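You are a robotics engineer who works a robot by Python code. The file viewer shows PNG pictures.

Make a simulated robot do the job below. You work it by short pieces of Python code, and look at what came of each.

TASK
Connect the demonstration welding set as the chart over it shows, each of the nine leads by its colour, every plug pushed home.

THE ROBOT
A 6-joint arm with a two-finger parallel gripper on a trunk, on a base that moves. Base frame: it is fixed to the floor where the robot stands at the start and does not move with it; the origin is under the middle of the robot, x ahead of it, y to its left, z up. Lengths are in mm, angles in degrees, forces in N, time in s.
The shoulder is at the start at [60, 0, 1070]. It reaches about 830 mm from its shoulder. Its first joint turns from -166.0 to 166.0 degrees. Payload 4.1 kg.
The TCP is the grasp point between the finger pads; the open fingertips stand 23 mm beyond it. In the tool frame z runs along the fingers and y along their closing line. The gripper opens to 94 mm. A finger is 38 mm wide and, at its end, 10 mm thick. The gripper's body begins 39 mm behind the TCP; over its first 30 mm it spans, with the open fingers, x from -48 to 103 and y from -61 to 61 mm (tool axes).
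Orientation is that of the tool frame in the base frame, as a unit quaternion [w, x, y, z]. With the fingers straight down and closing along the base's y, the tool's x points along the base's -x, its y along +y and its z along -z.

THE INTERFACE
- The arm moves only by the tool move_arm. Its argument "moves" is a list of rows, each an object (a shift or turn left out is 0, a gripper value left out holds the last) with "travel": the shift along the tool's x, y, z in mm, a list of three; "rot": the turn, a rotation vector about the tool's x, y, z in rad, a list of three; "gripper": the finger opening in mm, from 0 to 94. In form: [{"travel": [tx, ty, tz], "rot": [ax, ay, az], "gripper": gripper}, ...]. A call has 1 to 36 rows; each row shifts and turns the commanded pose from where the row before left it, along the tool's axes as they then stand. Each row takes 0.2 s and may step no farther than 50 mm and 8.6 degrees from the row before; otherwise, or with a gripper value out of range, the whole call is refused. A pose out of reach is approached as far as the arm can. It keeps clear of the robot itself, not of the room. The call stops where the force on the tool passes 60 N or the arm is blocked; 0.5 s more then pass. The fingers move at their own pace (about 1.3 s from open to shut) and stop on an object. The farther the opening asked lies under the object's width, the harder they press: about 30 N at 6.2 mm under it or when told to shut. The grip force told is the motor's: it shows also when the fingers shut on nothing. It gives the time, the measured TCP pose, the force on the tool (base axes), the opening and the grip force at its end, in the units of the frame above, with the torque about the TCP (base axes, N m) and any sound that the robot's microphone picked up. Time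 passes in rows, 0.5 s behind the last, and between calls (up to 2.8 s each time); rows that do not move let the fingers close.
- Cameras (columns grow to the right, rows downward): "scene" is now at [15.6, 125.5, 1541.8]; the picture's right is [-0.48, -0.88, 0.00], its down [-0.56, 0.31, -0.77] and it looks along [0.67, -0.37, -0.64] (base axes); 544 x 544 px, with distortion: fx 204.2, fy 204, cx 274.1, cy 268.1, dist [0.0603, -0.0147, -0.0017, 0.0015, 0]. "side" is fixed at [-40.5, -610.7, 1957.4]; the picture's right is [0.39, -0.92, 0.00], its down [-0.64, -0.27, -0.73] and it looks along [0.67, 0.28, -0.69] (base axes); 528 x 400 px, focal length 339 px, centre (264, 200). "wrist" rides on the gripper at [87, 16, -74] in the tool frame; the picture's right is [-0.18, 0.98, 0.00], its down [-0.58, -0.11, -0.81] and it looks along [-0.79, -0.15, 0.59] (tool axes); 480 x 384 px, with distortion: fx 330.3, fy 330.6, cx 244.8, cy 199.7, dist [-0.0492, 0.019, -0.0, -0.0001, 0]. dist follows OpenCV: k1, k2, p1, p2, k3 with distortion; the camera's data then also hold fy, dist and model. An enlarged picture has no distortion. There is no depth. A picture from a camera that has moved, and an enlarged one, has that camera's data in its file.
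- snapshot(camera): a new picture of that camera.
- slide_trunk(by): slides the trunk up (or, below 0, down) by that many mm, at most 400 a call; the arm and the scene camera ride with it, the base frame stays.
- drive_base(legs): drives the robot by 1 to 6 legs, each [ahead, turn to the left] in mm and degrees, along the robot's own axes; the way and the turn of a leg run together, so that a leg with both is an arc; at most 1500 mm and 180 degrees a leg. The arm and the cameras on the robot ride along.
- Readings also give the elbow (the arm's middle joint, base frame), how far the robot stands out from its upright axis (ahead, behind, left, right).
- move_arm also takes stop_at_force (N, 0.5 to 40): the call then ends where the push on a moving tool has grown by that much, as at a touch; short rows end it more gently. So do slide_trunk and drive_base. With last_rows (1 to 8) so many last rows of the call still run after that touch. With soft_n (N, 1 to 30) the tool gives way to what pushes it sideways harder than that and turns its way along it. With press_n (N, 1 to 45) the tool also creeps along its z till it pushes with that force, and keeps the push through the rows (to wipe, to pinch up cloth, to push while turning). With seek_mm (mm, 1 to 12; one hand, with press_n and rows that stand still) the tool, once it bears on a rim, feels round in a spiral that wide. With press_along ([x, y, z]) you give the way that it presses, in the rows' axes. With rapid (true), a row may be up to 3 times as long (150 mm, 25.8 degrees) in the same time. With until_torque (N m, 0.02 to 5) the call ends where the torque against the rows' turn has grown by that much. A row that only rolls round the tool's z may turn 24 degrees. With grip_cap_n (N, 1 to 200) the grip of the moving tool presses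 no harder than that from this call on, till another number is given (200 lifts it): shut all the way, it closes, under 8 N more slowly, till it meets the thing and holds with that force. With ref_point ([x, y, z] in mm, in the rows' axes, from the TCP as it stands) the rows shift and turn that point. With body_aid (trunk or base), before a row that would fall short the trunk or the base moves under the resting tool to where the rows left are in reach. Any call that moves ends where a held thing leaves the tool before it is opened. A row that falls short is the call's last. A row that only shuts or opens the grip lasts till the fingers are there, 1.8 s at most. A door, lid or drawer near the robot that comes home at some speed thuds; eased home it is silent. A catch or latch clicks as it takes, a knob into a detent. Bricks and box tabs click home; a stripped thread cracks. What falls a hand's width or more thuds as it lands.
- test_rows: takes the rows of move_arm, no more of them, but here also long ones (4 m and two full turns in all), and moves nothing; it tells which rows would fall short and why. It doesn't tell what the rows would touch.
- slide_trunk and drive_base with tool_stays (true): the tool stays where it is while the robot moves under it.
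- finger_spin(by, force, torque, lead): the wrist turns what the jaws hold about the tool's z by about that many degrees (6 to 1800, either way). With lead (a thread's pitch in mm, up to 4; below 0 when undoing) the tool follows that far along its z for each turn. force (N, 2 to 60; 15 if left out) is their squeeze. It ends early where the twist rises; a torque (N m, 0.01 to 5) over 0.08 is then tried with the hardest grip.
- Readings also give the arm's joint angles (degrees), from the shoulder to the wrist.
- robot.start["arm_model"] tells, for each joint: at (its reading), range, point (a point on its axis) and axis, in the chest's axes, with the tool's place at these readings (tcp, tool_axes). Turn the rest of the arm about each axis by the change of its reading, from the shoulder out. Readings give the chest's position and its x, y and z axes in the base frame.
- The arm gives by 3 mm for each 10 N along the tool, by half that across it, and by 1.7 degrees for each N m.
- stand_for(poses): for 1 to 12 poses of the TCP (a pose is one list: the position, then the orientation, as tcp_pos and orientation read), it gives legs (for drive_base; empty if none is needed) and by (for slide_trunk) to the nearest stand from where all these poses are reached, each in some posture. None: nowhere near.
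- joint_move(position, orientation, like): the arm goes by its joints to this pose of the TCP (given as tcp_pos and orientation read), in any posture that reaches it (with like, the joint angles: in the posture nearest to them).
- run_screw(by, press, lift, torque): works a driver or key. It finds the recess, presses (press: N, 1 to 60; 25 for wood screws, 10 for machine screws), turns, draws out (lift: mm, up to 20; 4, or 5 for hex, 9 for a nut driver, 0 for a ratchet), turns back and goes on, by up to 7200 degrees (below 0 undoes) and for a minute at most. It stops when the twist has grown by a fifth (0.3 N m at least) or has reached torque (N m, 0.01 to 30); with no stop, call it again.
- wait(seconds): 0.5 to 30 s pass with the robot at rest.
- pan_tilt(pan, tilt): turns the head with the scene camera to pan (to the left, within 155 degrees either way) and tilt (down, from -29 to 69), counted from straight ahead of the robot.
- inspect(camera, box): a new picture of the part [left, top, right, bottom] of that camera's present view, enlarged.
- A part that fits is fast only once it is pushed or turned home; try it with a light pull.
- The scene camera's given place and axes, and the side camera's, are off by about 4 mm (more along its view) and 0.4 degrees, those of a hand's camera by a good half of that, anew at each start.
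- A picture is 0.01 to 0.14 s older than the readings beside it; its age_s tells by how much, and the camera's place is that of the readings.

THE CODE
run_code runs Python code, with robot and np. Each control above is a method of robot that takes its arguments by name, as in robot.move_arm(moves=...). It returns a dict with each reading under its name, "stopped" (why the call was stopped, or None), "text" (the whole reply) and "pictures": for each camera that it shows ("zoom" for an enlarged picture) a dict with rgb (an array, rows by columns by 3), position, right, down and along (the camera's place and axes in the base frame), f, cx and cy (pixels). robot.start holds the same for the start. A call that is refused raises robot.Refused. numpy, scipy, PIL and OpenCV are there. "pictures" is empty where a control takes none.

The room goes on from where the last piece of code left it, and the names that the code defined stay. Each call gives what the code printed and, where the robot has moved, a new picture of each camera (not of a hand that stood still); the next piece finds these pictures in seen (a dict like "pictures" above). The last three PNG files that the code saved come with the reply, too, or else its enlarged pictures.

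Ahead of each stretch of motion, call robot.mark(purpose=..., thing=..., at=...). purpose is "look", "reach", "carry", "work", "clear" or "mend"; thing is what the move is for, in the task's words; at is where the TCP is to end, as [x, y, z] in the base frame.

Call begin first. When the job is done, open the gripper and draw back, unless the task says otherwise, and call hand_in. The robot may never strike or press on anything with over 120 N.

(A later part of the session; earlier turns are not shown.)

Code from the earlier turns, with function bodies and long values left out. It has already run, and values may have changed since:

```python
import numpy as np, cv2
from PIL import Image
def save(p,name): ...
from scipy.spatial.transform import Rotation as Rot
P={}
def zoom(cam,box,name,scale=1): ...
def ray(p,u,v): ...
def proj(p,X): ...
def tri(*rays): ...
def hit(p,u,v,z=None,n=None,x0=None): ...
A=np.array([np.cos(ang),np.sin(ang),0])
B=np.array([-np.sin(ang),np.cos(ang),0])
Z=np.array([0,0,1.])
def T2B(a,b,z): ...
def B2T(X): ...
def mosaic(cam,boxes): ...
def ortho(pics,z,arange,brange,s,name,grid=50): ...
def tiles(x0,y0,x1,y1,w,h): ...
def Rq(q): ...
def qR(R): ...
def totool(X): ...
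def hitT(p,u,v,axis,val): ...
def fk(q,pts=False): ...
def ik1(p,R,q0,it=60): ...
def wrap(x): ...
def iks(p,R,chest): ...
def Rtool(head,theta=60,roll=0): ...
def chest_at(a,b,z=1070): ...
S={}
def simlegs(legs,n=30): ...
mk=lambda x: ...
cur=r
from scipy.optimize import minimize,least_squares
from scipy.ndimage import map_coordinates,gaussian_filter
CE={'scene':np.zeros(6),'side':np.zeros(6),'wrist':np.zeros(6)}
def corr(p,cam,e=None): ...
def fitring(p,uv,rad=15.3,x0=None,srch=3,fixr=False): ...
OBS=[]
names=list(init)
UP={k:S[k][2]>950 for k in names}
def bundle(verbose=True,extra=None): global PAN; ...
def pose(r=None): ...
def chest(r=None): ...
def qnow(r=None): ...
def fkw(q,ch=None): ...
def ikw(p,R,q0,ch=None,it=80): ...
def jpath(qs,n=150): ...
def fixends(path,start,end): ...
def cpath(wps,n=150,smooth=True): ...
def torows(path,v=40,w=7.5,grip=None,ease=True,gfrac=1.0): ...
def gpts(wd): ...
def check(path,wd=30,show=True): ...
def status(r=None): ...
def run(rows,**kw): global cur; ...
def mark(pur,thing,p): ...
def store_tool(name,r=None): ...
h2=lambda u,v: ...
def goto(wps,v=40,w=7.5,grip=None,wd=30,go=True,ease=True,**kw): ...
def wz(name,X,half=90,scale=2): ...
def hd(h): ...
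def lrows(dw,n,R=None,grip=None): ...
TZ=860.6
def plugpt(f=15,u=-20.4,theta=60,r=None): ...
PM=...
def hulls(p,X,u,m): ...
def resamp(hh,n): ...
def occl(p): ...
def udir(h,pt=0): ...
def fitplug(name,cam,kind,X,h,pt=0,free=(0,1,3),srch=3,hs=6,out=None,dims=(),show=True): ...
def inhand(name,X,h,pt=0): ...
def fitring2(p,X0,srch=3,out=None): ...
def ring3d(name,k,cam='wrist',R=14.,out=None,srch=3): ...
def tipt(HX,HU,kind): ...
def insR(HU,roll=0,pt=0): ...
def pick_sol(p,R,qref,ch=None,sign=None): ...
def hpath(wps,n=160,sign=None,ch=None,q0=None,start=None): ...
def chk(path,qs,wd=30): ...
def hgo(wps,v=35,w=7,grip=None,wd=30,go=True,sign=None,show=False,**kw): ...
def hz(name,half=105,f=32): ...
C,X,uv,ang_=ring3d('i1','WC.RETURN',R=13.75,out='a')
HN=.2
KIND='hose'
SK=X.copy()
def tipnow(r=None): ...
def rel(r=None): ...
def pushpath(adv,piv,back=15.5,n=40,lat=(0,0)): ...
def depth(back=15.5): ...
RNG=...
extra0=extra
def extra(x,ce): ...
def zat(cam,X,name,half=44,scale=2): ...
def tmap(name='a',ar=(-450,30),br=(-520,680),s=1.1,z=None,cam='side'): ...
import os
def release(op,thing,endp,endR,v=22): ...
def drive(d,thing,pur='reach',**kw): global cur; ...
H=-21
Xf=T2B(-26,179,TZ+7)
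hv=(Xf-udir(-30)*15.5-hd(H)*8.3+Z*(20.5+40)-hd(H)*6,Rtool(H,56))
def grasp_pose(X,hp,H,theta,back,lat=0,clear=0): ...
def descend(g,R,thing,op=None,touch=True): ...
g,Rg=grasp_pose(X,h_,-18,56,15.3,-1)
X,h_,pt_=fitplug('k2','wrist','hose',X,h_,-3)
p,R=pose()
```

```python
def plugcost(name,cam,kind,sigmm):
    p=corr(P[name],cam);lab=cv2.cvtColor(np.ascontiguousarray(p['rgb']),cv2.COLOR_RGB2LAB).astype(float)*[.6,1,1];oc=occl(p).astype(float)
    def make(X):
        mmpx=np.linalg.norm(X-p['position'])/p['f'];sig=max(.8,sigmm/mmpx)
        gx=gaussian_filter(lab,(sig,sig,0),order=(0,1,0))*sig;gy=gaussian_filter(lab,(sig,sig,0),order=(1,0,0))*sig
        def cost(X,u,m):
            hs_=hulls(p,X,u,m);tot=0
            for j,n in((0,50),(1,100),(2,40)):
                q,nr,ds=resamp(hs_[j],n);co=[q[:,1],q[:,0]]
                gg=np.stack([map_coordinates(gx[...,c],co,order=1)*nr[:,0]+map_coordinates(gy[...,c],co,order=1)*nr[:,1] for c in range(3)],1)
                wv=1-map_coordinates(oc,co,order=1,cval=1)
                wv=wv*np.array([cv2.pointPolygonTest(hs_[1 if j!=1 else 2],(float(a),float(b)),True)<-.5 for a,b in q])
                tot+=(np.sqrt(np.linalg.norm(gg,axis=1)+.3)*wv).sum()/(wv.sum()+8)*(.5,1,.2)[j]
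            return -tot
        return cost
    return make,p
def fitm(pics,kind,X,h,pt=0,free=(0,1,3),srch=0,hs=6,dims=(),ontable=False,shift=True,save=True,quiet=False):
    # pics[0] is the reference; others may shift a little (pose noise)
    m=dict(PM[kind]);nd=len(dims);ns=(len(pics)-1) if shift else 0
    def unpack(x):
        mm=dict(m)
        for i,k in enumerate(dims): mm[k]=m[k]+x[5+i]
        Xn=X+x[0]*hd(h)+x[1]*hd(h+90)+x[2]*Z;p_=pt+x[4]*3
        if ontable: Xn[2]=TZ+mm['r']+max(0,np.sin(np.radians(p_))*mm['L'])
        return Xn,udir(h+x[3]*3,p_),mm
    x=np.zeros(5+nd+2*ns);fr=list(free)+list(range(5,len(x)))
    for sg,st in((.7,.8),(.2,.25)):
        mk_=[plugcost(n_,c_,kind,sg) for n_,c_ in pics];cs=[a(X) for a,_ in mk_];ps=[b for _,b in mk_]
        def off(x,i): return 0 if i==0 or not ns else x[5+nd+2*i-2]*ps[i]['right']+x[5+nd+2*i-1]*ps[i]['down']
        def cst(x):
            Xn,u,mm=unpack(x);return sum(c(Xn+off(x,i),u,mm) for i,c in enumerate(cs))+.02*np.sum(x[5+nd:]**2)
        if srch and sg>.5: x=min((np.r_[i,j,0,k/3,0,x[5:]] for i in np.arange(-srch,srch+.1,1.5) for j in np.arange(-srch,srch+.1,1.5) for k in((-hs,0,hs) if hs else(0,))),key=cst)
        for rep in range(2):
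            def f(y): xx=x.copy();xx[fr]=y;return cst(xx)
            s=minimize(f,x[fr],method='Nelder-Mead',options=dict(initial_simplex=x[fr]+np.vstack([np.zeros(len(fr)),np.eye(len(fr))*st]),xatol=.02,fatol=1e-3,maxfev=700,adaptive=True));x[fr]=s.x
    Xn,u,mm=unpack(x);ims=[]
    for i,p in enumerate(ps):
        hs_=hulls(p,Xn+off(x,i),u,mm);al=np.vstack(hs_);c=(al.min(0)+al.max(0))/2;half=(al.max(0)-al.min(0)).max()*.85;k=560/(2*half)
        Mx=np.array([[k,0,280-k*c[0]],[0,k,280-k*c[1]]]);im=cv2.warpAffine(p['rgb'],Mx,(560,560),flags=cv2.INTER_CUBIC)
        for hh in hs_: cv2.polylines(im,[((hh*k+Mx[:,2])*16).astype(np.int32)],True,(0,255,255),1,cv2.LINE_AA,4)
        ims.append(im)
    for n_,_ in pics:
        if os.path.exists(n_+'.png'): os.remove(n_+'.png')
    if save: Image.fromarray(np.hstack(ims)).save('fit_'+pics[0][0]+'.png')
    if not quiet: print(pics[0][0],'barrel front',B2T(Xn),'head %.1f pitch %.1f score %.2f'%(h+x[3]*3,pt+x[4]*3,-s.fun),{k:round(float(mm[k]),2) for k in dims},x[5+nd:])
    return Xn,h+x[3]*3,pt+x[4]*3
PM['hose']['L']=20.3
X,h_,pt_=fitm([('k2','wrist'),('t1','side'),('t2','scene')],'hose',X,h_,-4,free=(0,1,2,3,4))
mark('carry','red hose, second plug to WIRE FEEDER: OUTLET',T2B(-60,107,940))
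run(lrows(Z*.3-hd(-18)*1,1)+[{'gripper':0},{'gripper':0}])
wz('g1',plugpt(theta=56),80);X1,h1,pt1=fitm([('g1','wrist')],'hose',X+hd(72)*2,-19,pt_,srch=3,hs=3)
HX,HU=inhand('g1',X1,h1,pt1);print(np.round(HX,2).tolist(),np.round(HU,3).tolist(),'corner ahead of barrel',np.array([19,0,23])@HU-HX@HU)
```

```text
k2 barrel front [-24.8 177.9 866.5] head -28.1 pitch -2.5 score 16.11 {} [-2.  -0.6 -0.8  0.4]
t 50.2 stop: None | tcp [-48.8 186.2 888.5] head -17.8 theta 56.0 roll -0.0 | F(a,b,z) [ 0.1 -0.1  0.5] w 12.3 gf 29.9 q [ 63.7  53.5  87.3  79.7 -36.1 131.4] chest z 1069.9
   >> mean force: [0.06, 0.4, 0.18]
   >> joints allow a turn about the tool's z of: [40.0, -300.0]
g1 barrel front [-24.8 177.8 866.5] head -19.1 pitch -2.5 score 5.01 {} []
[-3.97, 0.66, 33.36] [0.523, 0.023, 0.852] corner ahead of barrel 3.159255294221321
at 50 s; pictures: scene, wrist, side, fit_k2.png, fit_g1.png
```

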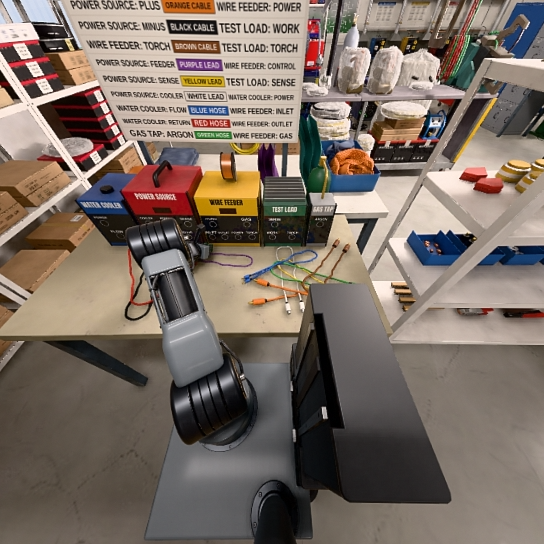

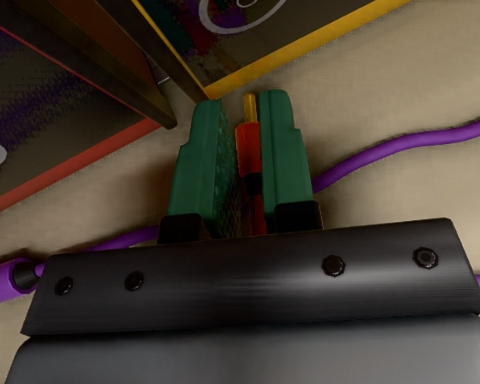

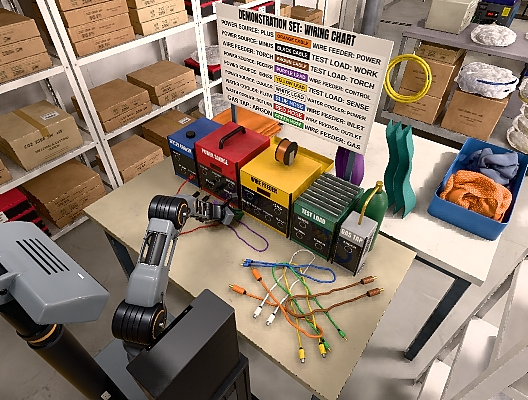

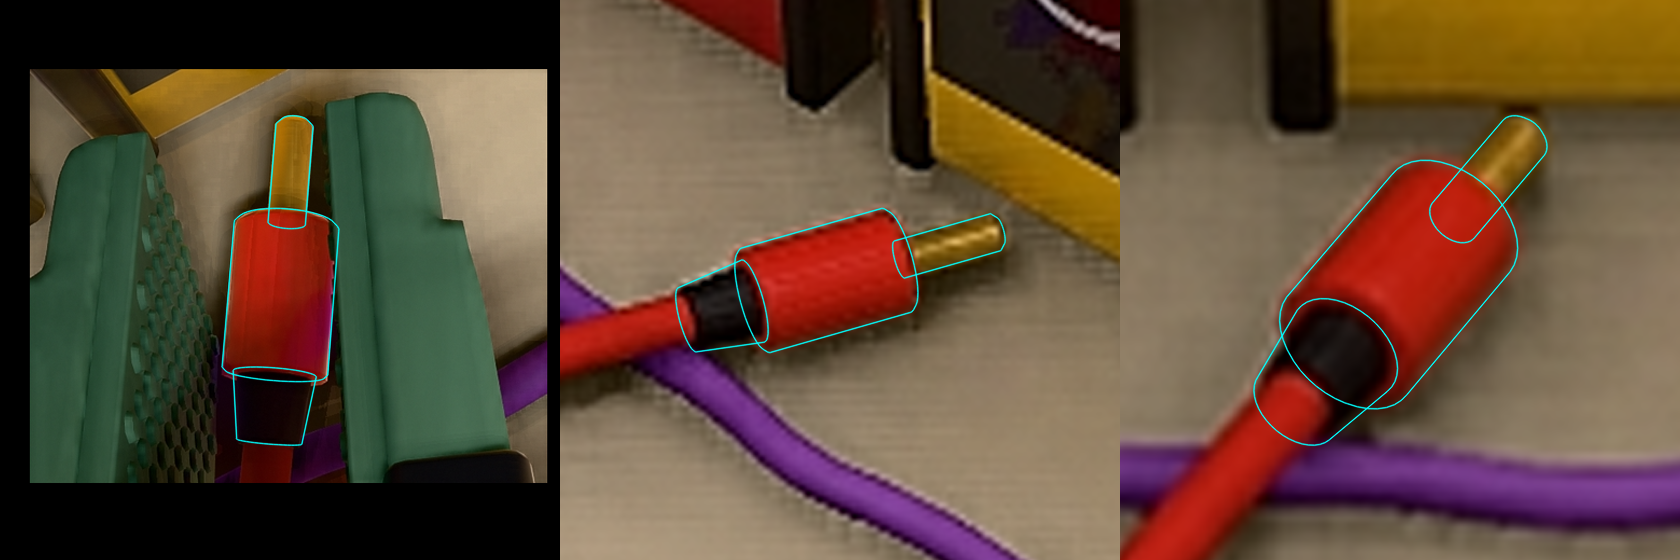

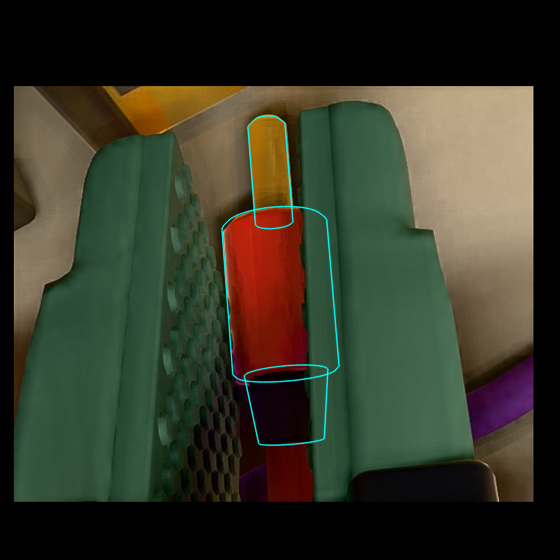

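```python
X1,h1,pt1=fitm([('g1','wrist')],'hose',X1+Z*1.0,h1,-3,save=False);HX,HU=inhand('g1',X1,h1,pt1)
def prepose(k,gap=12,roll=0):
    Ri=insR(HU,roll);return T2B(*S[k])-hd(HN)*gap-Ri@tipt(HX,HU,KIND),Ri
def aim(k,name='i1'):
    global SK,HX,HU
    p,R=pose();wz(name,p+R@(HX+HU*6),105);C,X,uv,an=ring3d(name,k,R=13.75)
    # blend the range by ring size with the known row height
    o=corr(P[name],'wrist')['position'];Xz=o+(X-o)*(S[k][2]-o[2])/(X[2]-o[2]);SK=.55*X+.45*Xz
    u=R@HU;h0=np.degrees(np.arctan2(u@B,u@A));pt=np.degrees(np.arcsin(u[2]))
    Xn,hn,_=fitm([(name,'wrist')],KIND,p+R@HX,h0,pt);hx,hu=inhand(name,Xn,hn,pt)
    dt=tipt(hx,hu,KIND)-tipt(HX,HU,KIND);print('tip moved in hand',dt,'tip rel',rel());return hx,hu
pre=prepose('WF.OUTLET');print(iks(*pre,chest()))
p,R=pose()
hgo([(p+Z*28-A*14,Rtool(-18,56)),(pre[0]-hd(HN)*16+B*8+Z*2,None),pre],v=18,w=5,wd=14,sign=1)
hx,hu=aim('WF.OUTLET')
```

```text
g1 barrel front [-25.2 177.8 867.5] head -18.6 pitch -3.0 score 5.01 {} []
[array([  77. ,   39.8,  105.6, -155.3,   25.9,  -16.1]), array([ 77. ,  39.8, 105.6,  24.7, -25.9, 163.9])]
panel gap f/b, table gap f/b [ 8.1 35.2 -0.7 17.2] limit margin 8.1 j1 max 77 end q [ 77.   39.8 105.6  24.7 -25.9 163.9]
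t 52.7 stop: None | tcp [-59.  106.3 938.6] head 0.8 theta 58.8 roll 0.1 | F(a,b,z) [ 0.1  0.  -0.3] w 12.3 gf 30.4 q [ 76.9  39.7 105.6  25.2 -25.8 163.7] chest z 1069.9
   >> joints allow a turn about the tool's z of: [10.0, -330.0]
i1 WF.OUTLET on plane [ -6.8 104.8 923.7] r 13.37 hw 1.20 score 78 by size [ -4.8 105.2 920. ]
i1 barrel front [-32.5 105.8 918.9] head 0.8 pitch -0.2 score 3.65 {} []
tip moved in hand [ 0.2 -0.2  0.4] tip rel [-14.4   0.6  -0.6]
at 53 s; pictures: scene, wrist, side, fit_i1.png
```

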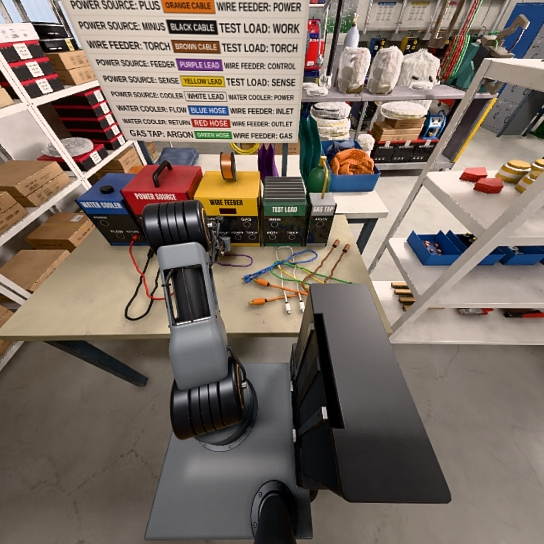

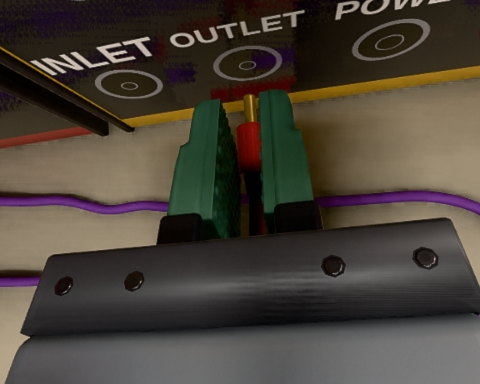

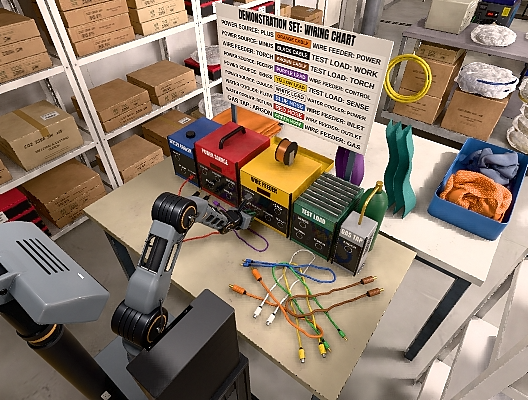

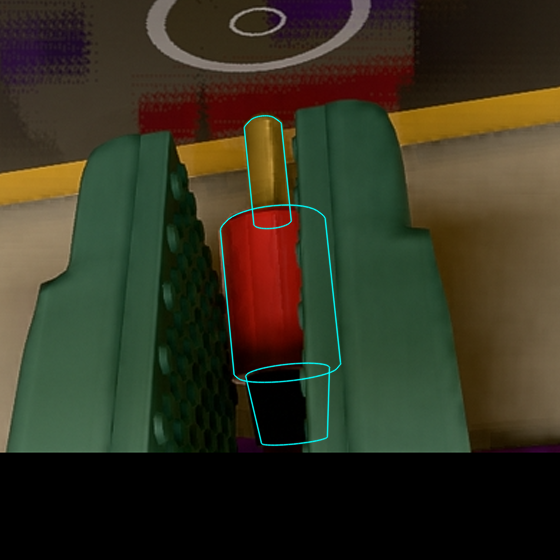

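```python
def Fa(): return -np.dot(cur['ft_force'],hd(HN))
def enter(thing,dep=7,roll=0,stop=7):
    p,R=pose();d=rel();tp=tipt(HX,HU,KIND);Rn=Rot.from_rotvec(hd(HN)*np.radians(roll)).as_matrix()@R
    t0=p+R@tp;t1=SK-hd(HN)*4;t2=SK+hd(HN)*dep
    mark('work',thing,SK+hd(HN)*PM[KIND]['pl']-Rn@tp)
    rows=torows([(p,R),(t1-Rn@tp,Rn)],5,3,ease=False)+lrows(t2-t1,int(np.ceil((dep+4)/2.2)),Rn)
    run(rows,stop_at_force=stop);print('tip rel',rel());return cur['stopped'] is None
def home(adv,piv,back,stop=27):
    p,R=pose();cpt=HX-HU*back;c0=p+R@cpt;out=[]
    for t in np.linspace(0,1,40):
        Rn=R@Rot.from_rotvec([0,np.radians(piv)*min(1,t*1.4),0]).as_matrix();out.append((c0+hd(HN)*adv*t-Rn@cpt,Rn))
    rows=torows(out,2.2,2.6,ease=False);t=robot.test_rows(moves=rows)['text'];assert 'every row' in t,t
    run(rows,stop_at_force=stop);print('depth',depth(back),cur['torque'])
def pull(f=4.5):
    run(lrows(-hd(HN)*(Fa()+f)/2.15,3)+[{},{}])
def look(name='i2',half=60):
    p,R=pose();return wz(name,p+R@(HX-HU*2),half)
HX,HU=hx,hu
for ro in(-5,5): print(ro,ikw(pose()[0],Rot.from_rotvec(hd(HN)*np.radians(ro)).as_matrix()@pose()[1],qnow())[0])
ro=min((-5,5),key=lambda ro:ikw(pose()[0],Rot.from_rotvec(hd(HN)*np.radians(ro)).as_matrix()@pose()[1],qnow())[0][5])
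if enter('red hose, second plug into WIRE FEEDER: OUTLET',roll=ro):
    home(17,14,15.5);look('i2')
    if 'snap' in cur['text']: pull();look('i3')
else: look('i2')
```

```text
-5 [ 76.1  40.  105.2  32.5 -26.7 153.3]
5 [ 78.   39.6 106.   16.9 -25.3 174.9]
t 55.1 stop: None | tcp [-39.9 107.1 938.6] head 1.3 theta 58.6 roll -4.9 | F(a,b,z) [-3.3 -0.4 -1.7] w 12.3 gf 30.2 q [ 76.5  42.3 100.3  34.3 -24.2 150.6] chest z 1069.9
   >> joints allow a turn about the tool's z of: [20.0, -320.0]
tip rel [ 5.2  0.1 -0.7]
t 57.0 stop: None | tcp [-34.6 108.  935.4] head 0.9 theta 72.1 roll -5.1 | F(a,b,z) [-20.5  -1.8  -0.7] w 12.2 gf 29.5 q [ 76.6  46.8 101.8  20.8 -41.7 163.4] chest z 1069.0
   >> joints allow a turn about the tool's z of: [10.0, -330.0]
   >> heard: snap
depth [14.7  0.7 -0.6] [0.07, 0.42, -0.18]
t 58.0 stop: None | tcp [-34.9 107.8 935.4] head 1.0 theta 73.0 roll -4.9 | F(a,b,z) [ 3.6 -0.4 -2.8] w 12.2 gf 29.9 q [ 76.6  46.6 102.6  19.8 -43.4 164.3] chest z 1069.6
   >> mean force: [3.49, -0.37, -2.71]
   >> joints allow a turn about the tool's z of: [0.0, -330.0]
at 58 s; pictures: scene, wrist, side, i2.png, i3.png
```

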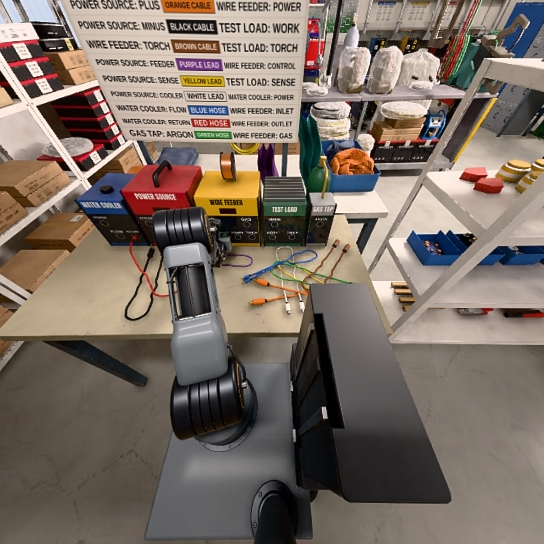

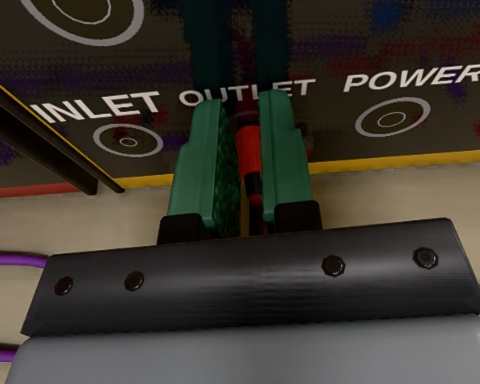

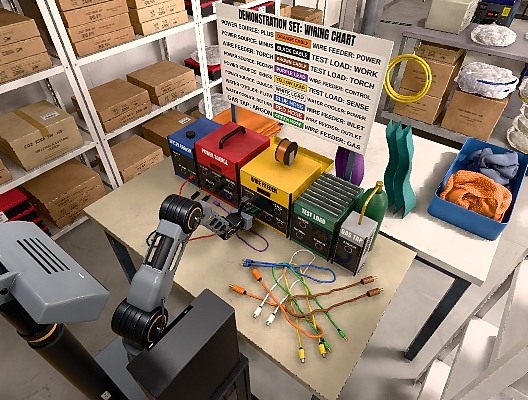

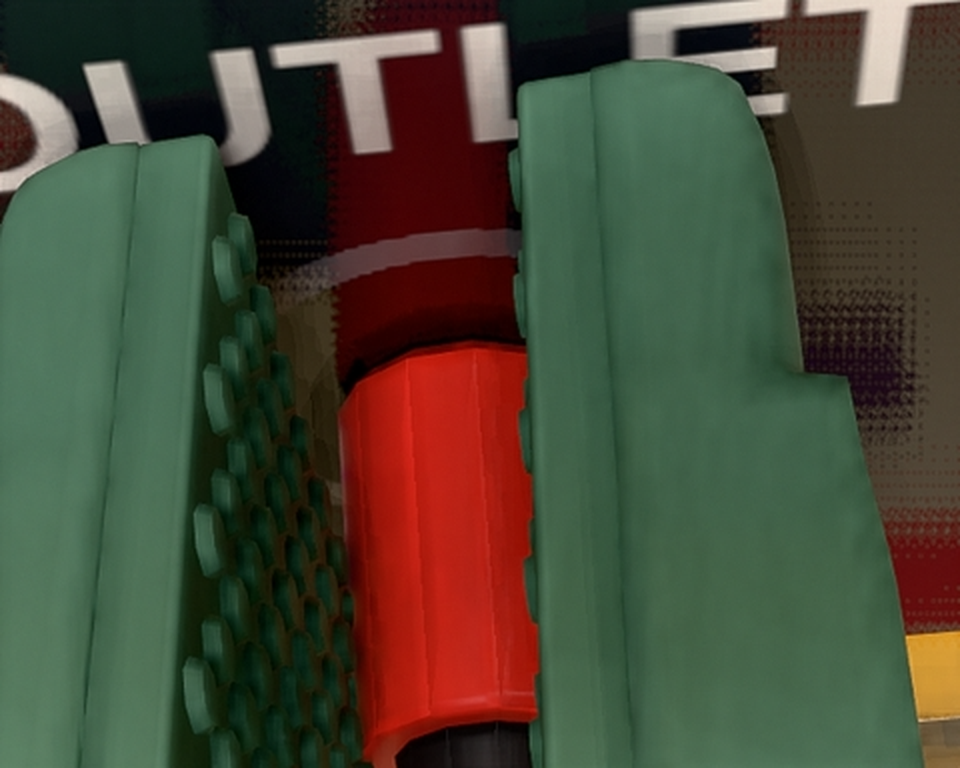

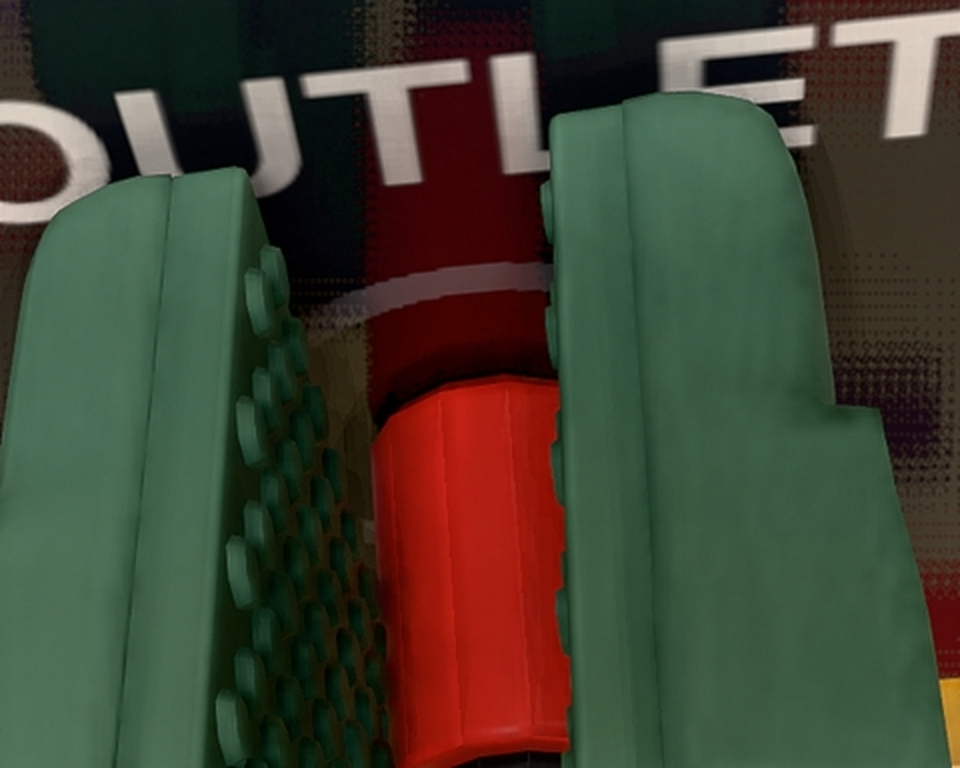

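```python
def survey(a,b,half=70,name='t'):
    X=T2B(a,b,TZ+7);zat('side',X,name+'1');zat('scene',X,name+'2',45)
    o=[ortho([corr(P[name+i],c)],TZ+7,(a-half,a+half),(b-half,b+half),320/half,'tmp',20 if half>50 else 10) for i,c in(('1','side'),('2','scene'))]
    for f_ in(name+'1',name+'2','tmp'): os.remove(f_+'.png')
    Image.fromarray(np.hstack(o)).save('survey_'+name+'.png')
survey(-190,-40,90)
Xb,hb,pb_=fitm([('t1','side'),('t2','scene')],'hose',T2B(-201,9,TZ+7),118,0,free=(0,1,3,4),srch=3,ontable=True)
```

```text
t1 barrel front [-202.5    5.5  867.6] head 116.6 pitch -1.8 score 11.55 {} [ 1.5 -0.7]
at 58 s; pictures: survey_t.png, fit_t1.png
```

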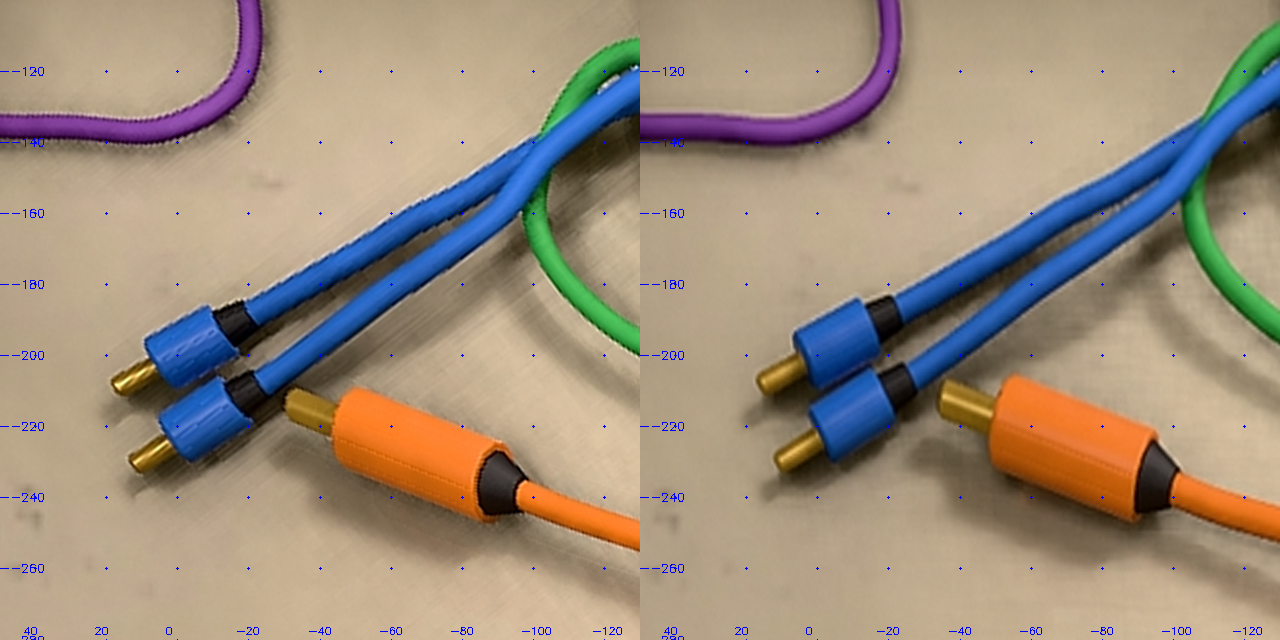

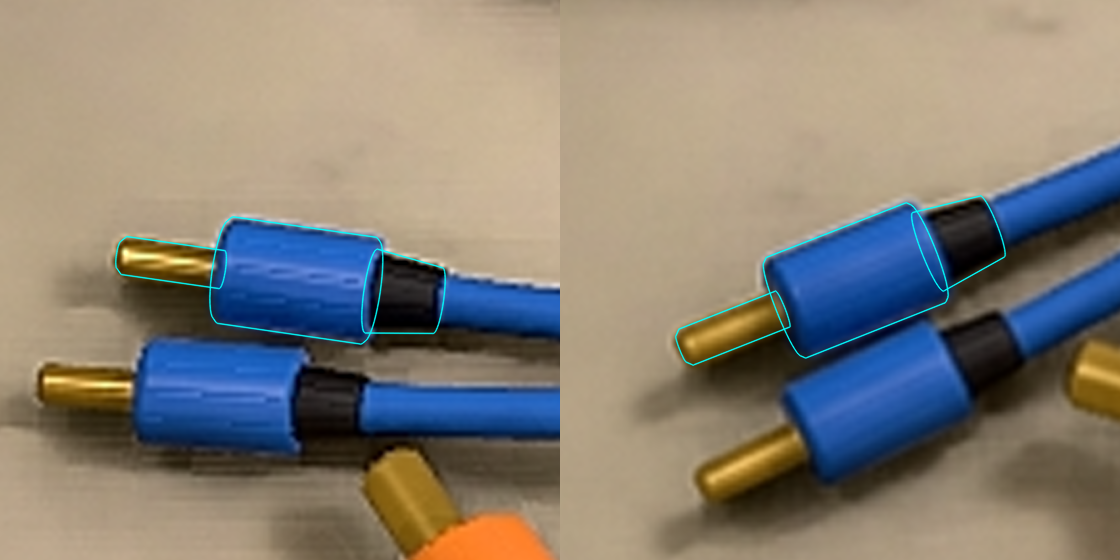

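```python
def hover_pose(X,hp,H,theta,back,up=40,lat=-6,bk=6):
    g,R=grasp_pose(X,hp,H,theta,back,lat);return g+Z*up-hd(H)*bk,R
def leave(op,thing,wps,nextthing,v=35,w=7.5,sign=1,show=False,op2=None):
    # open, rise clear and travel on to the next plug in one flowing path
    p,R=pose();up=(p-hd(HN)*18+Z*24,R)
    path,qs=hpath([up]+wps,sign=sign);m=chk(path,qs,max(op,op2 or 0));assert m[1]>5 and m[2:].min()>5
    if show: print(np.array([np.r_[B2T(p_),np.degrees(np.arccos(-R_[2,2])),q] for (p_,R_),q in list(zip(path,qs))[::16]]))
    rows=torows(path,v,w);t=robot.test_rows(moves=rows[:36])['text'];assert 'every row' in t,t
    if op2:
        for r_ in rows[4:]: r_['gripper']=float(op2)
    mark('clear',thing,up[0]);run([{'gripper':float(op)}])
    mark('reach',nextthing,wps[-1][0]);return run(rows)
hv=hover_pose(Xb,hb,116,58,24);print(iks(*hv,chest()))
leave(20,'red hose, second plug',[(T2B(-120,85,1010),None),(T2B(-180,15,985),None),hv],'blue hose, first plug',show=True)
wz('k1',Xb-hd(hb)*12,95);X,h_,pt_=fitm([('k1','wrist')],'hose',Xb,hb,pb_,srch=3,hs=3,ontable=True)
_=ortho([corr(P['k1'],'wrist')],TZ+7,(-245,-150),(-65,35),8,'a',10)
```

```text
[array([107.3,  55.7,  75.1,  38.5,  95.2,  33.7]), array([ 107.3,   55.7,   75.1, -141.5,  -95.2, -146.3])]
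panel gap f/b, table gap f/b [ 0.2 54.3 39.4 42.6] limit margin 7.7 j1 max 107 end q [107.3  55.7  75.1  38.5  95.2  33.7]
[[ -34.9  107.8  935.4   73.    76.5   46.5  102.7   20.1  -43.5  164.3]
 [ -52.   108.   958.4   73.    75.9   41.3  107.6   20.9  -43.3  163.8]
 [ -72.1  102.1  979.9   71.6   76.    35.4  112.8   22.   -41.3  161.5]
 [ -95.    94.4  999.9   67.9   76.4   28.5  117.6   23.3  -35.7  155.9]
 [-117.7   85.9 1009.9   61.4   77.6   22.5  121.1   24.8  -26.5  147.1]
 [-140.5   71.6 1007.6   51.9   80.2   18.   122.8   26.6  -13.9  135.1]
 [-162.4   48.1 1000.4   40.3   85.    15.5  122.3   28.5    2.1  120.2]
 [-177.3   23.9  990.2   28.5   91.5   16.9  117.9   30.7   21.3  102.3]
 [-181.2    5.5  976.9   23.8   97.9   24.2  108.2   33.1   43.6   81.6]
 [-181.8  -11.7  954.6   36.4  103.8   37.8   93.9   35.8   68.9   58.1]]
t 59.6 stop: None | tcp [-34.9 107.9 935.5] head 0.9 theta 72.9 roll -5.0 | F(a,b,z) [-0.2  0.6 -0.3] w 20.6 gf 0.1 q [ 76.6  46.7 102.4  19.9 -43.3 164.3] chest z 1069.6
   >> mean force: [0.1, 0.09, -0.14]
   >> joints allow a turn about the tool's z of: [0.0, -330.0]
t 64.9 stop: None | tcp [-181.3  -28.   929.1] head 115.9 theta 58.0 roll -0.4 | F(a,b,z) [ 0.3  0.6 -0.9] w 20.6 gf 0.0 q [107.4  55.7  75.5  38.6  94.9  33.2] chest z 1069.6
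   >> joints allow a turn about the tool's z of: [130.0, -200.0]
k1 barrel front [-202.4    3.8  867.6] head 119.2 pitch -1.8 score 5.30 {} []
at 65 s; pictures: scene, wrist, side, fit_k1.png, a.png
```

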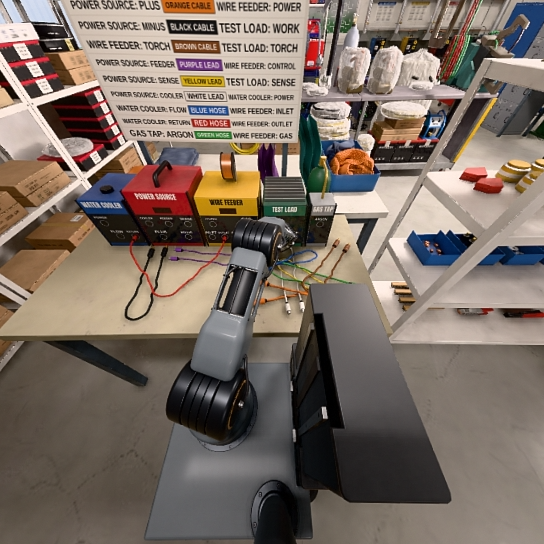

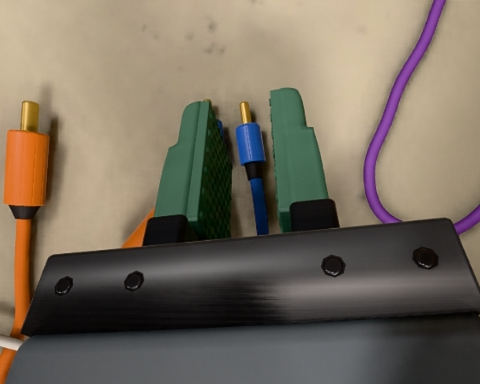

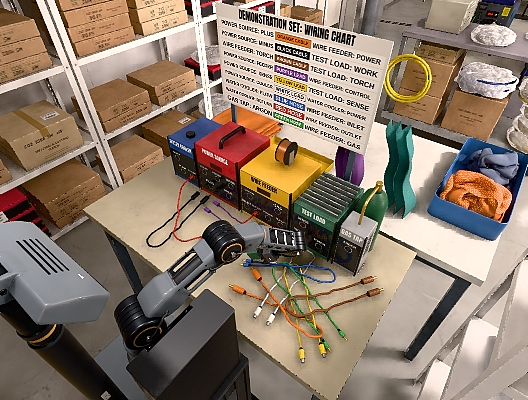

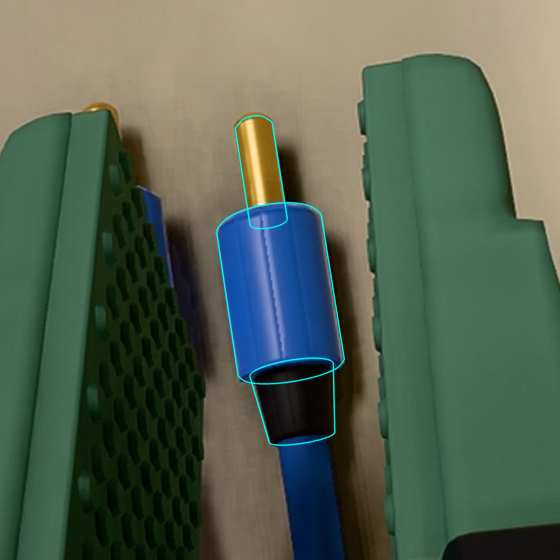

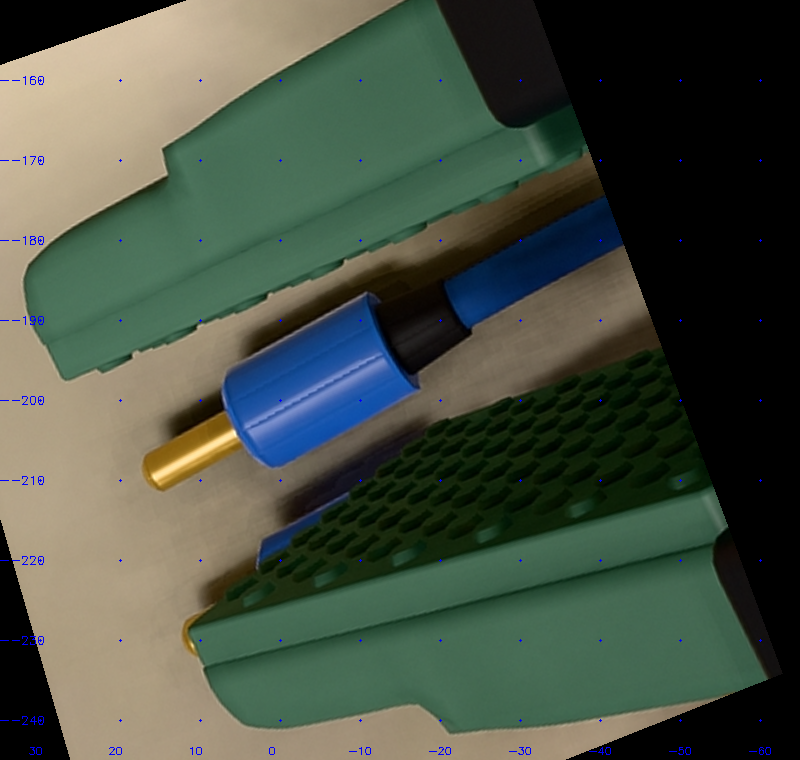

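```python
g,Rg=grasp_pose(X,h_,118,58,15.3,-4.4)
mark('reach','blue hose, first plug',g)
run(torows(cpath([pose(),(g+Z*26,Rg),(g+Z*15,Rg)]),14,4))
run(lrows(-Z*17.5,10),stop_at_force=3);print(B2T(g))
wz('k2',X-hd(h_)*8,85);X,h_,pt_=fitm([('k2','wrist')],'hose',X,h_,pt_,srch=3,hs=3,ontable=True)
p,R=pose();print('front ahead of tcp',(X-p)@hd(118),'lat',(X-hd(h_)*15-p)@hd(208))
```

```text
t 66.2 stop: None | tcp [-188.   -15.3  902.8] head 118.0 theta 58.0 roll 0.2 | F(a,b,z) [-0.7 -1.2 -0.5] w 20.6 gf 0.0 q [106.   57.9  76.2  37.8  93.   31.5] chest z 1069.6
   >> joints allow a turn about the tool's z of: [140.0, -200.0]
t 68.8 stop: stopped in row 10: the force on the tool changed by as much as was asked; the commanded pose now lies on the row's line, as far along as the tool got | tcp [-187.3  -14.8  888.1] head 118.1 theta 58.0 roll 0.1 | F(a,b,z) [-0.5  0.4  1.4] w 20.6 gf 0.3 q [106.   59.8  75.4  37.8  92.1  30.8] chest z 1069.6
   >> joints allow a turn about the tool's z of: [140.0, -200.0]
   >> stopped in row 10: the force on the tool changed by as much as was asked; the commanded pose now lies on the row's line, as far along as the tool got
[-186.5  -16.1  888.3]
k2 barrel front [-200.4    4.1  867.6] head 118.0 pitch -1.8 score 5.13 {} []
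front ahead of tcp 22.799443895565005 lat 2.6974643746562594
at 69 s; pictures: scene, wrist, side, fit_k2.png
```

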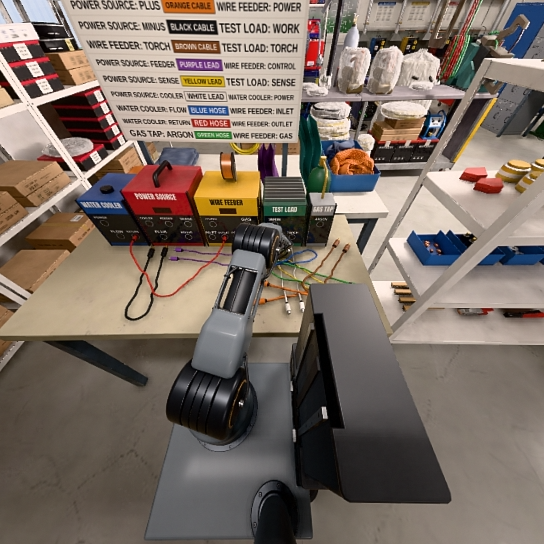

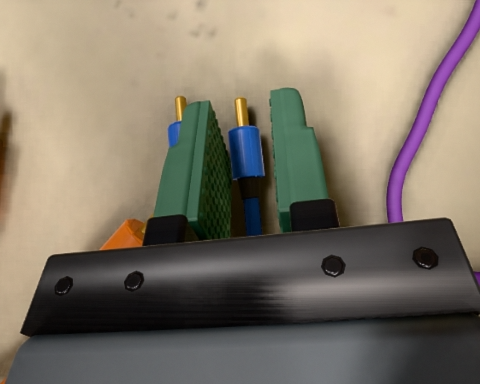

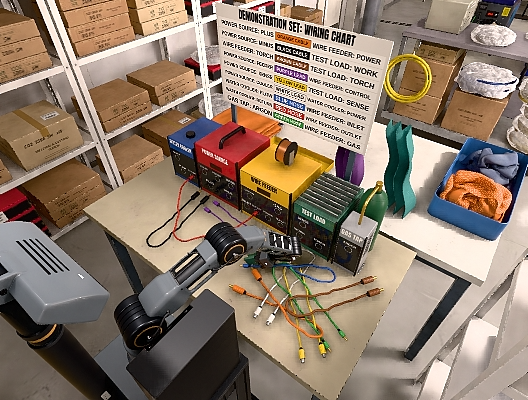

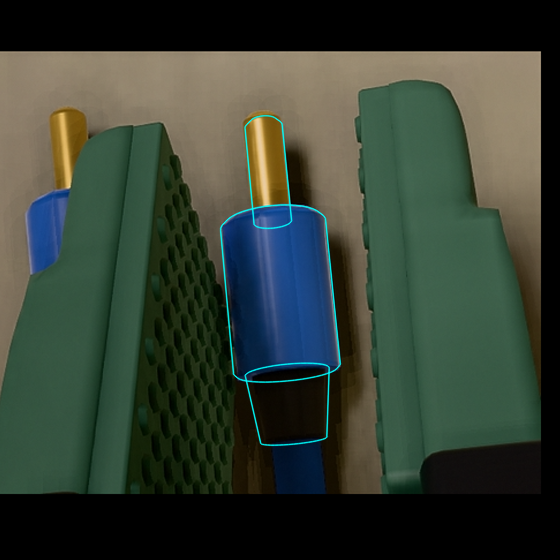

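```python
def grab(thing,endp,H,pt,shift=0,name='g1',z=None,Xguess=None,srch=3):
    global HX,HU
    mark('carry',thing,endp)
    run(lrows(Z*.3+hd(H)*shift,1)+[{'gripper':0},{'gripper':0}])
    p,R=pose();Xg=Xguess.copy();Xg-=hd(H+90)*((Xg-p)@hd(H+90))
    wz(name,Xg-hd(H)*5,80 if KIND=='hose' else 100);X1,h1,pt1=fitm([(name,'wrist')],KIND,Xg,H,pt,srch=srch,hs=3)
    HX,HU=inhand(name,X1,h1,pt1);print(np.round(HX,2).tolist(),np.round(HU,3).tolist(),'corner ahead of barrel %.1f'%(np.array([19,0,23])@HU-HX@HU))
grab('blue hose, first plug to WIRE FEEDER: INLET',T2B(-60,163,940),118,pt_,-1.8,Xguess=X)
p,R=pose()
hgo([(p+Z*30+B*14,Rtool(116,58)),(T2B(-185,90,965),Rtool(105,58)),(T2B(-215,250,1010),Rtool(88,58))],v=25,w=5,wd=14,sign=1)
_=tmap()
```

```text
t 69.8 stop: None | tcp [-186.1  -17.8  888.4] head 118.0 theta 57.9 roll 0.1 | F(a,b,z) [-0.5 -0.4  0.8] w 12.3 gf 29.8 q [106.1  60.   74.9  37.7  92.4  30.9] chest z 1069.6
   >> mean force: [-0.02, -0.16, 0.63]
   >> joints allow a turn about the tool's z of: [140.0, -200.0]
g1 barrel front [-196.2    6.7  867.6] head 113.6 pitch -1.8 score 4.27 {} []
[-3.61, 2.61, 33.37] [0.504, 0.076, 0.861] corner ahead of barrel 2.3
panel gap f/b, table gap f/b [141.5  98.6  -0.6  14.7] limit margin 22.8 j1 max 106 end q [ 77.3  28.6 108.6  76.4  57.4  51.1]
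t 73.2 stop: None | tcp [-214.6  250.3 1009.5] head 88.1 theta 57.8 roll 0.3 | F(a,b,z) [1.1 0.4 0.1] w 12.3 gf 30.3 q [ 77.2  29.  107.8  75.8  57.6  51.9] chest z 1069.6
   >> joints allow a turn about the tool's z of: [120.0, -220.0]
at 73 s; pictures: scene, wrist, side, fit_g1.png, a.png
```

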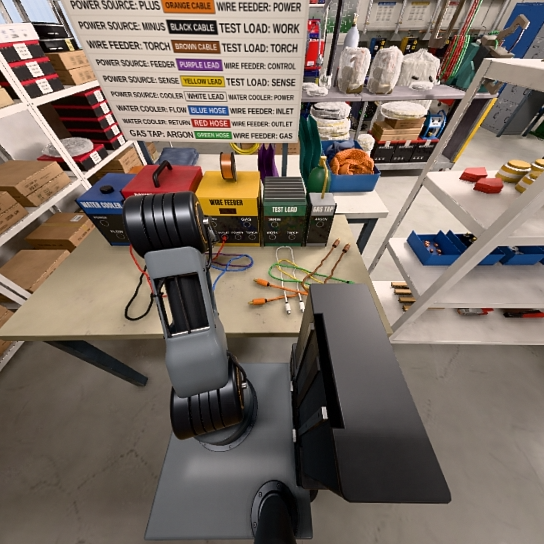

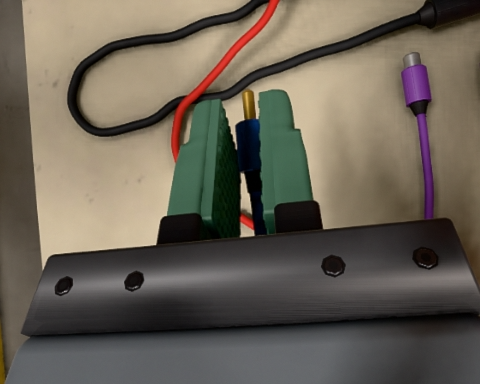

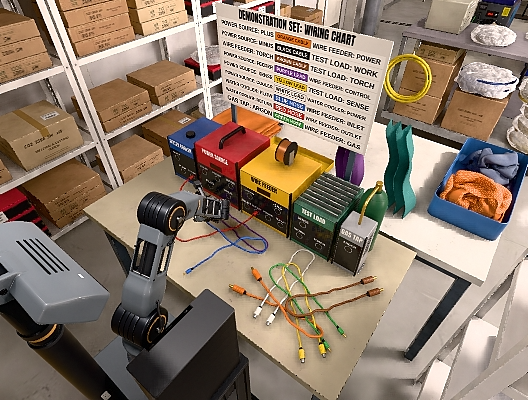

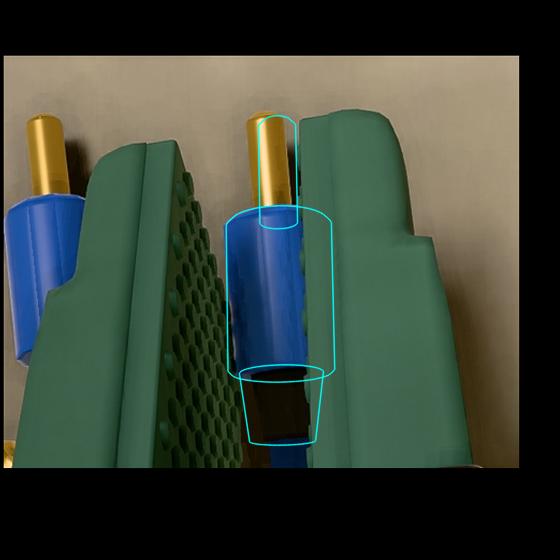

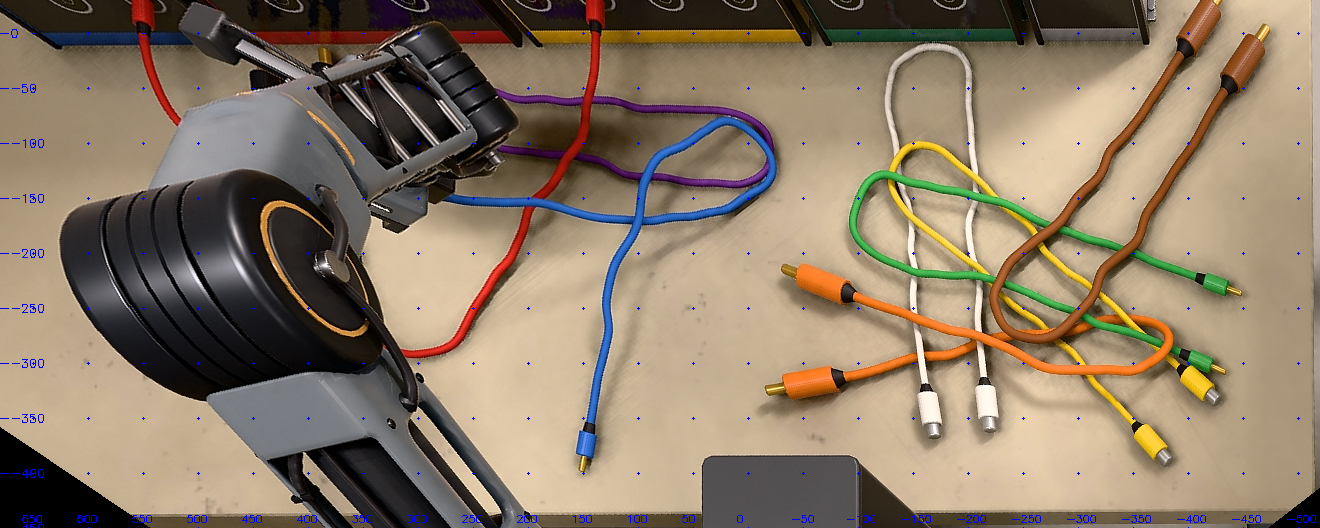

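```python
def occl(p):
    m=np.zeros(p['rgb'].shape[:2],np.uint8)
    if 'tp' not in p: return m
    o=p['wd']/2
    sh=[[(x,s*y,z) for x in(-18.5,18.5) for y,z in((o-(1.1 if s>0 else .3),23.6),(o+9,23.6),(o+12,5),(o+14,-40),(o-(1.1 if s>0 else .3),-40))] for s in(-1,1)]+[[(x,y,z) for x in(-28,28) for y in(-46,46) for z in(-38.5,-60)]]
    for s_ in sh: cv2.fillConvexPoly(m,cv2.convexHull(np.clip(proj(p,p['tp']+np.array(s_)@p['tR'].T),-5000,5000).astype(np.int32)),1)
    return cv2.dilate(m,np.ones((3,3),np.uint8))
def grab(thing,endp,H,pt,shift=0,name='g1',Xguess=None):
    global HX,HU
    mark('carry',thing,endp)
    run(lrows(Z*.3+hd(H)*shift,1)+[{'gripper':0},{'gripper':0}])
    p,R=pose();Xg=Xguess.copy();Xg-=hd(H+90)*((Xg-p)@hd(H+90))
    wz(name,Xg-hd(H)*5,80 if KIND=='hose' else 105);refit(name,Xg,H,pt)
def refit(name,Xg,H,pt):
    global HX,HU
    p=corr(P[name],'wrist');mk_,_=plugcost(name,'wrist',KIND,.5);c=mk_(Xg)
    s_=min(np.arange(-4,4.1,.5),key=lambda s_:c(Xg+hd(H)*s_,udir(H,pt),PM[KIND]))
    X1,h1,pt1=fitm([(name,'wrist')],KIND,Xg+hd(H)*s_,H,pt)
    HX,HU=inhand(name,X1,h1,pt1);print(np.round(HX,2).tolist(),np.round(HU,3).tolist(),'corner ahead of barrel %.1f'%(np.array([19,0,23])@HU-HX@HU))
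p=P['g1'];refit('g1',p['tp']+p['tR']@np.array([-3.61,0.3,33.37]),118,-1.8)
pre=prepose('WF.INLET');print(iks(*pre,chest()))
mark('carry','blue hose, first plug to WIRE FEEDER: INLET',pre[0])
hgo([(T2B(-160,225,995),None),(pre[0]-hd(HN)*40+Z*14+B*8,None),pre],v=25,w=6,wd=14,sign=1,show=True)
hx,hu=aim('WF.INLET');_=tmap()
```

```text
g1 barrel front [-196.2    6.7  867.6] head 113.6 pitch -1.8 score 4.17 {} []
[-3.6, 2.61, 33.37] [0.503, 0.075, 0.861] corner ahead of barrel 2.3
[array([  71.2,   41.2,  103.2, -150.6,   26.2,  -19.3]), array([ 71.2,  41.2, 103.2,  29.4, -26.2, 160.7])]
panel gap f/b, table gap f/b [22.5 51.2 50.2 63.1] limit margin 11.3 j1 max 77 end q [ 71.2  41.2 103.2  29.4 -26.2 160.7]
[[-214.6  250.3 1009.5   57.8   77.2   28.8  108.3   75.9   57.5   51.6]
 [-195.8  243.3 1006.    50.7   76.4   27.8  106.9   71.2   49.1   62.6]
 [-178.2  235.4 1001.4   44.9   75.4   27.2  105.9   66.5   40.7   73.6]
 [-162.1  226.4  995.9   40.8   74.3   27.   105.5   61.9   32.2   84.6]
 [-148.1  215.4  988.7   38.4   73.4   27.3  105.7   57.2   23.8   95.5]
 [-135.5  202.3  979.3   37.9   72.7   28.   106.3   52.5   15.4  106.5]
 [-123.4  189.   969.    39.4   72.2   29.3  106.9   47.8    7.   117.5]
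 [-110.7  177.5  959.1   42.6   71.8   31.3  107.2   43.1   -1.5  128.4]
 [ -96.3  169.7  951.    47.4   71.4   33.9  106.8   38.5   -9.9  139.4]
 [ -78.6  165.3  944.4   53.4   71.2   37.3  105.4   33.8  -18.3  150.4]]
t 77.9 stop: None | tcp [-59.2 164.2 939.7] head 4.5 theta 60.1 roll 0.2 | F(a,b,z) [-0.8  0.1 -1.3] w 12.3 gf 30.1 q [ 71.2  41.4 102.9  29.2 -26.5 161. ] chest z 1069.6
   >> joints allow a turn about the tool's z of: [10.0, -330.0]
i1 WF.INLET on plane [ -7.1 161.3 924.3] r 13.17 hw 1.19 score 97 by size [ -3.9 162.  918.5]
i1 barrel front [-30.6 165.2 919.9] head 5.5 pitch 0.4 score 4.57 {} []
tip moved in hand [ 0.7 -2.6  1.3] tip rel [-14.    2.    1.3]
at 78 s; pictures: scene, wrist, side, fit_g1.png, fit_i1.png, a.png
```

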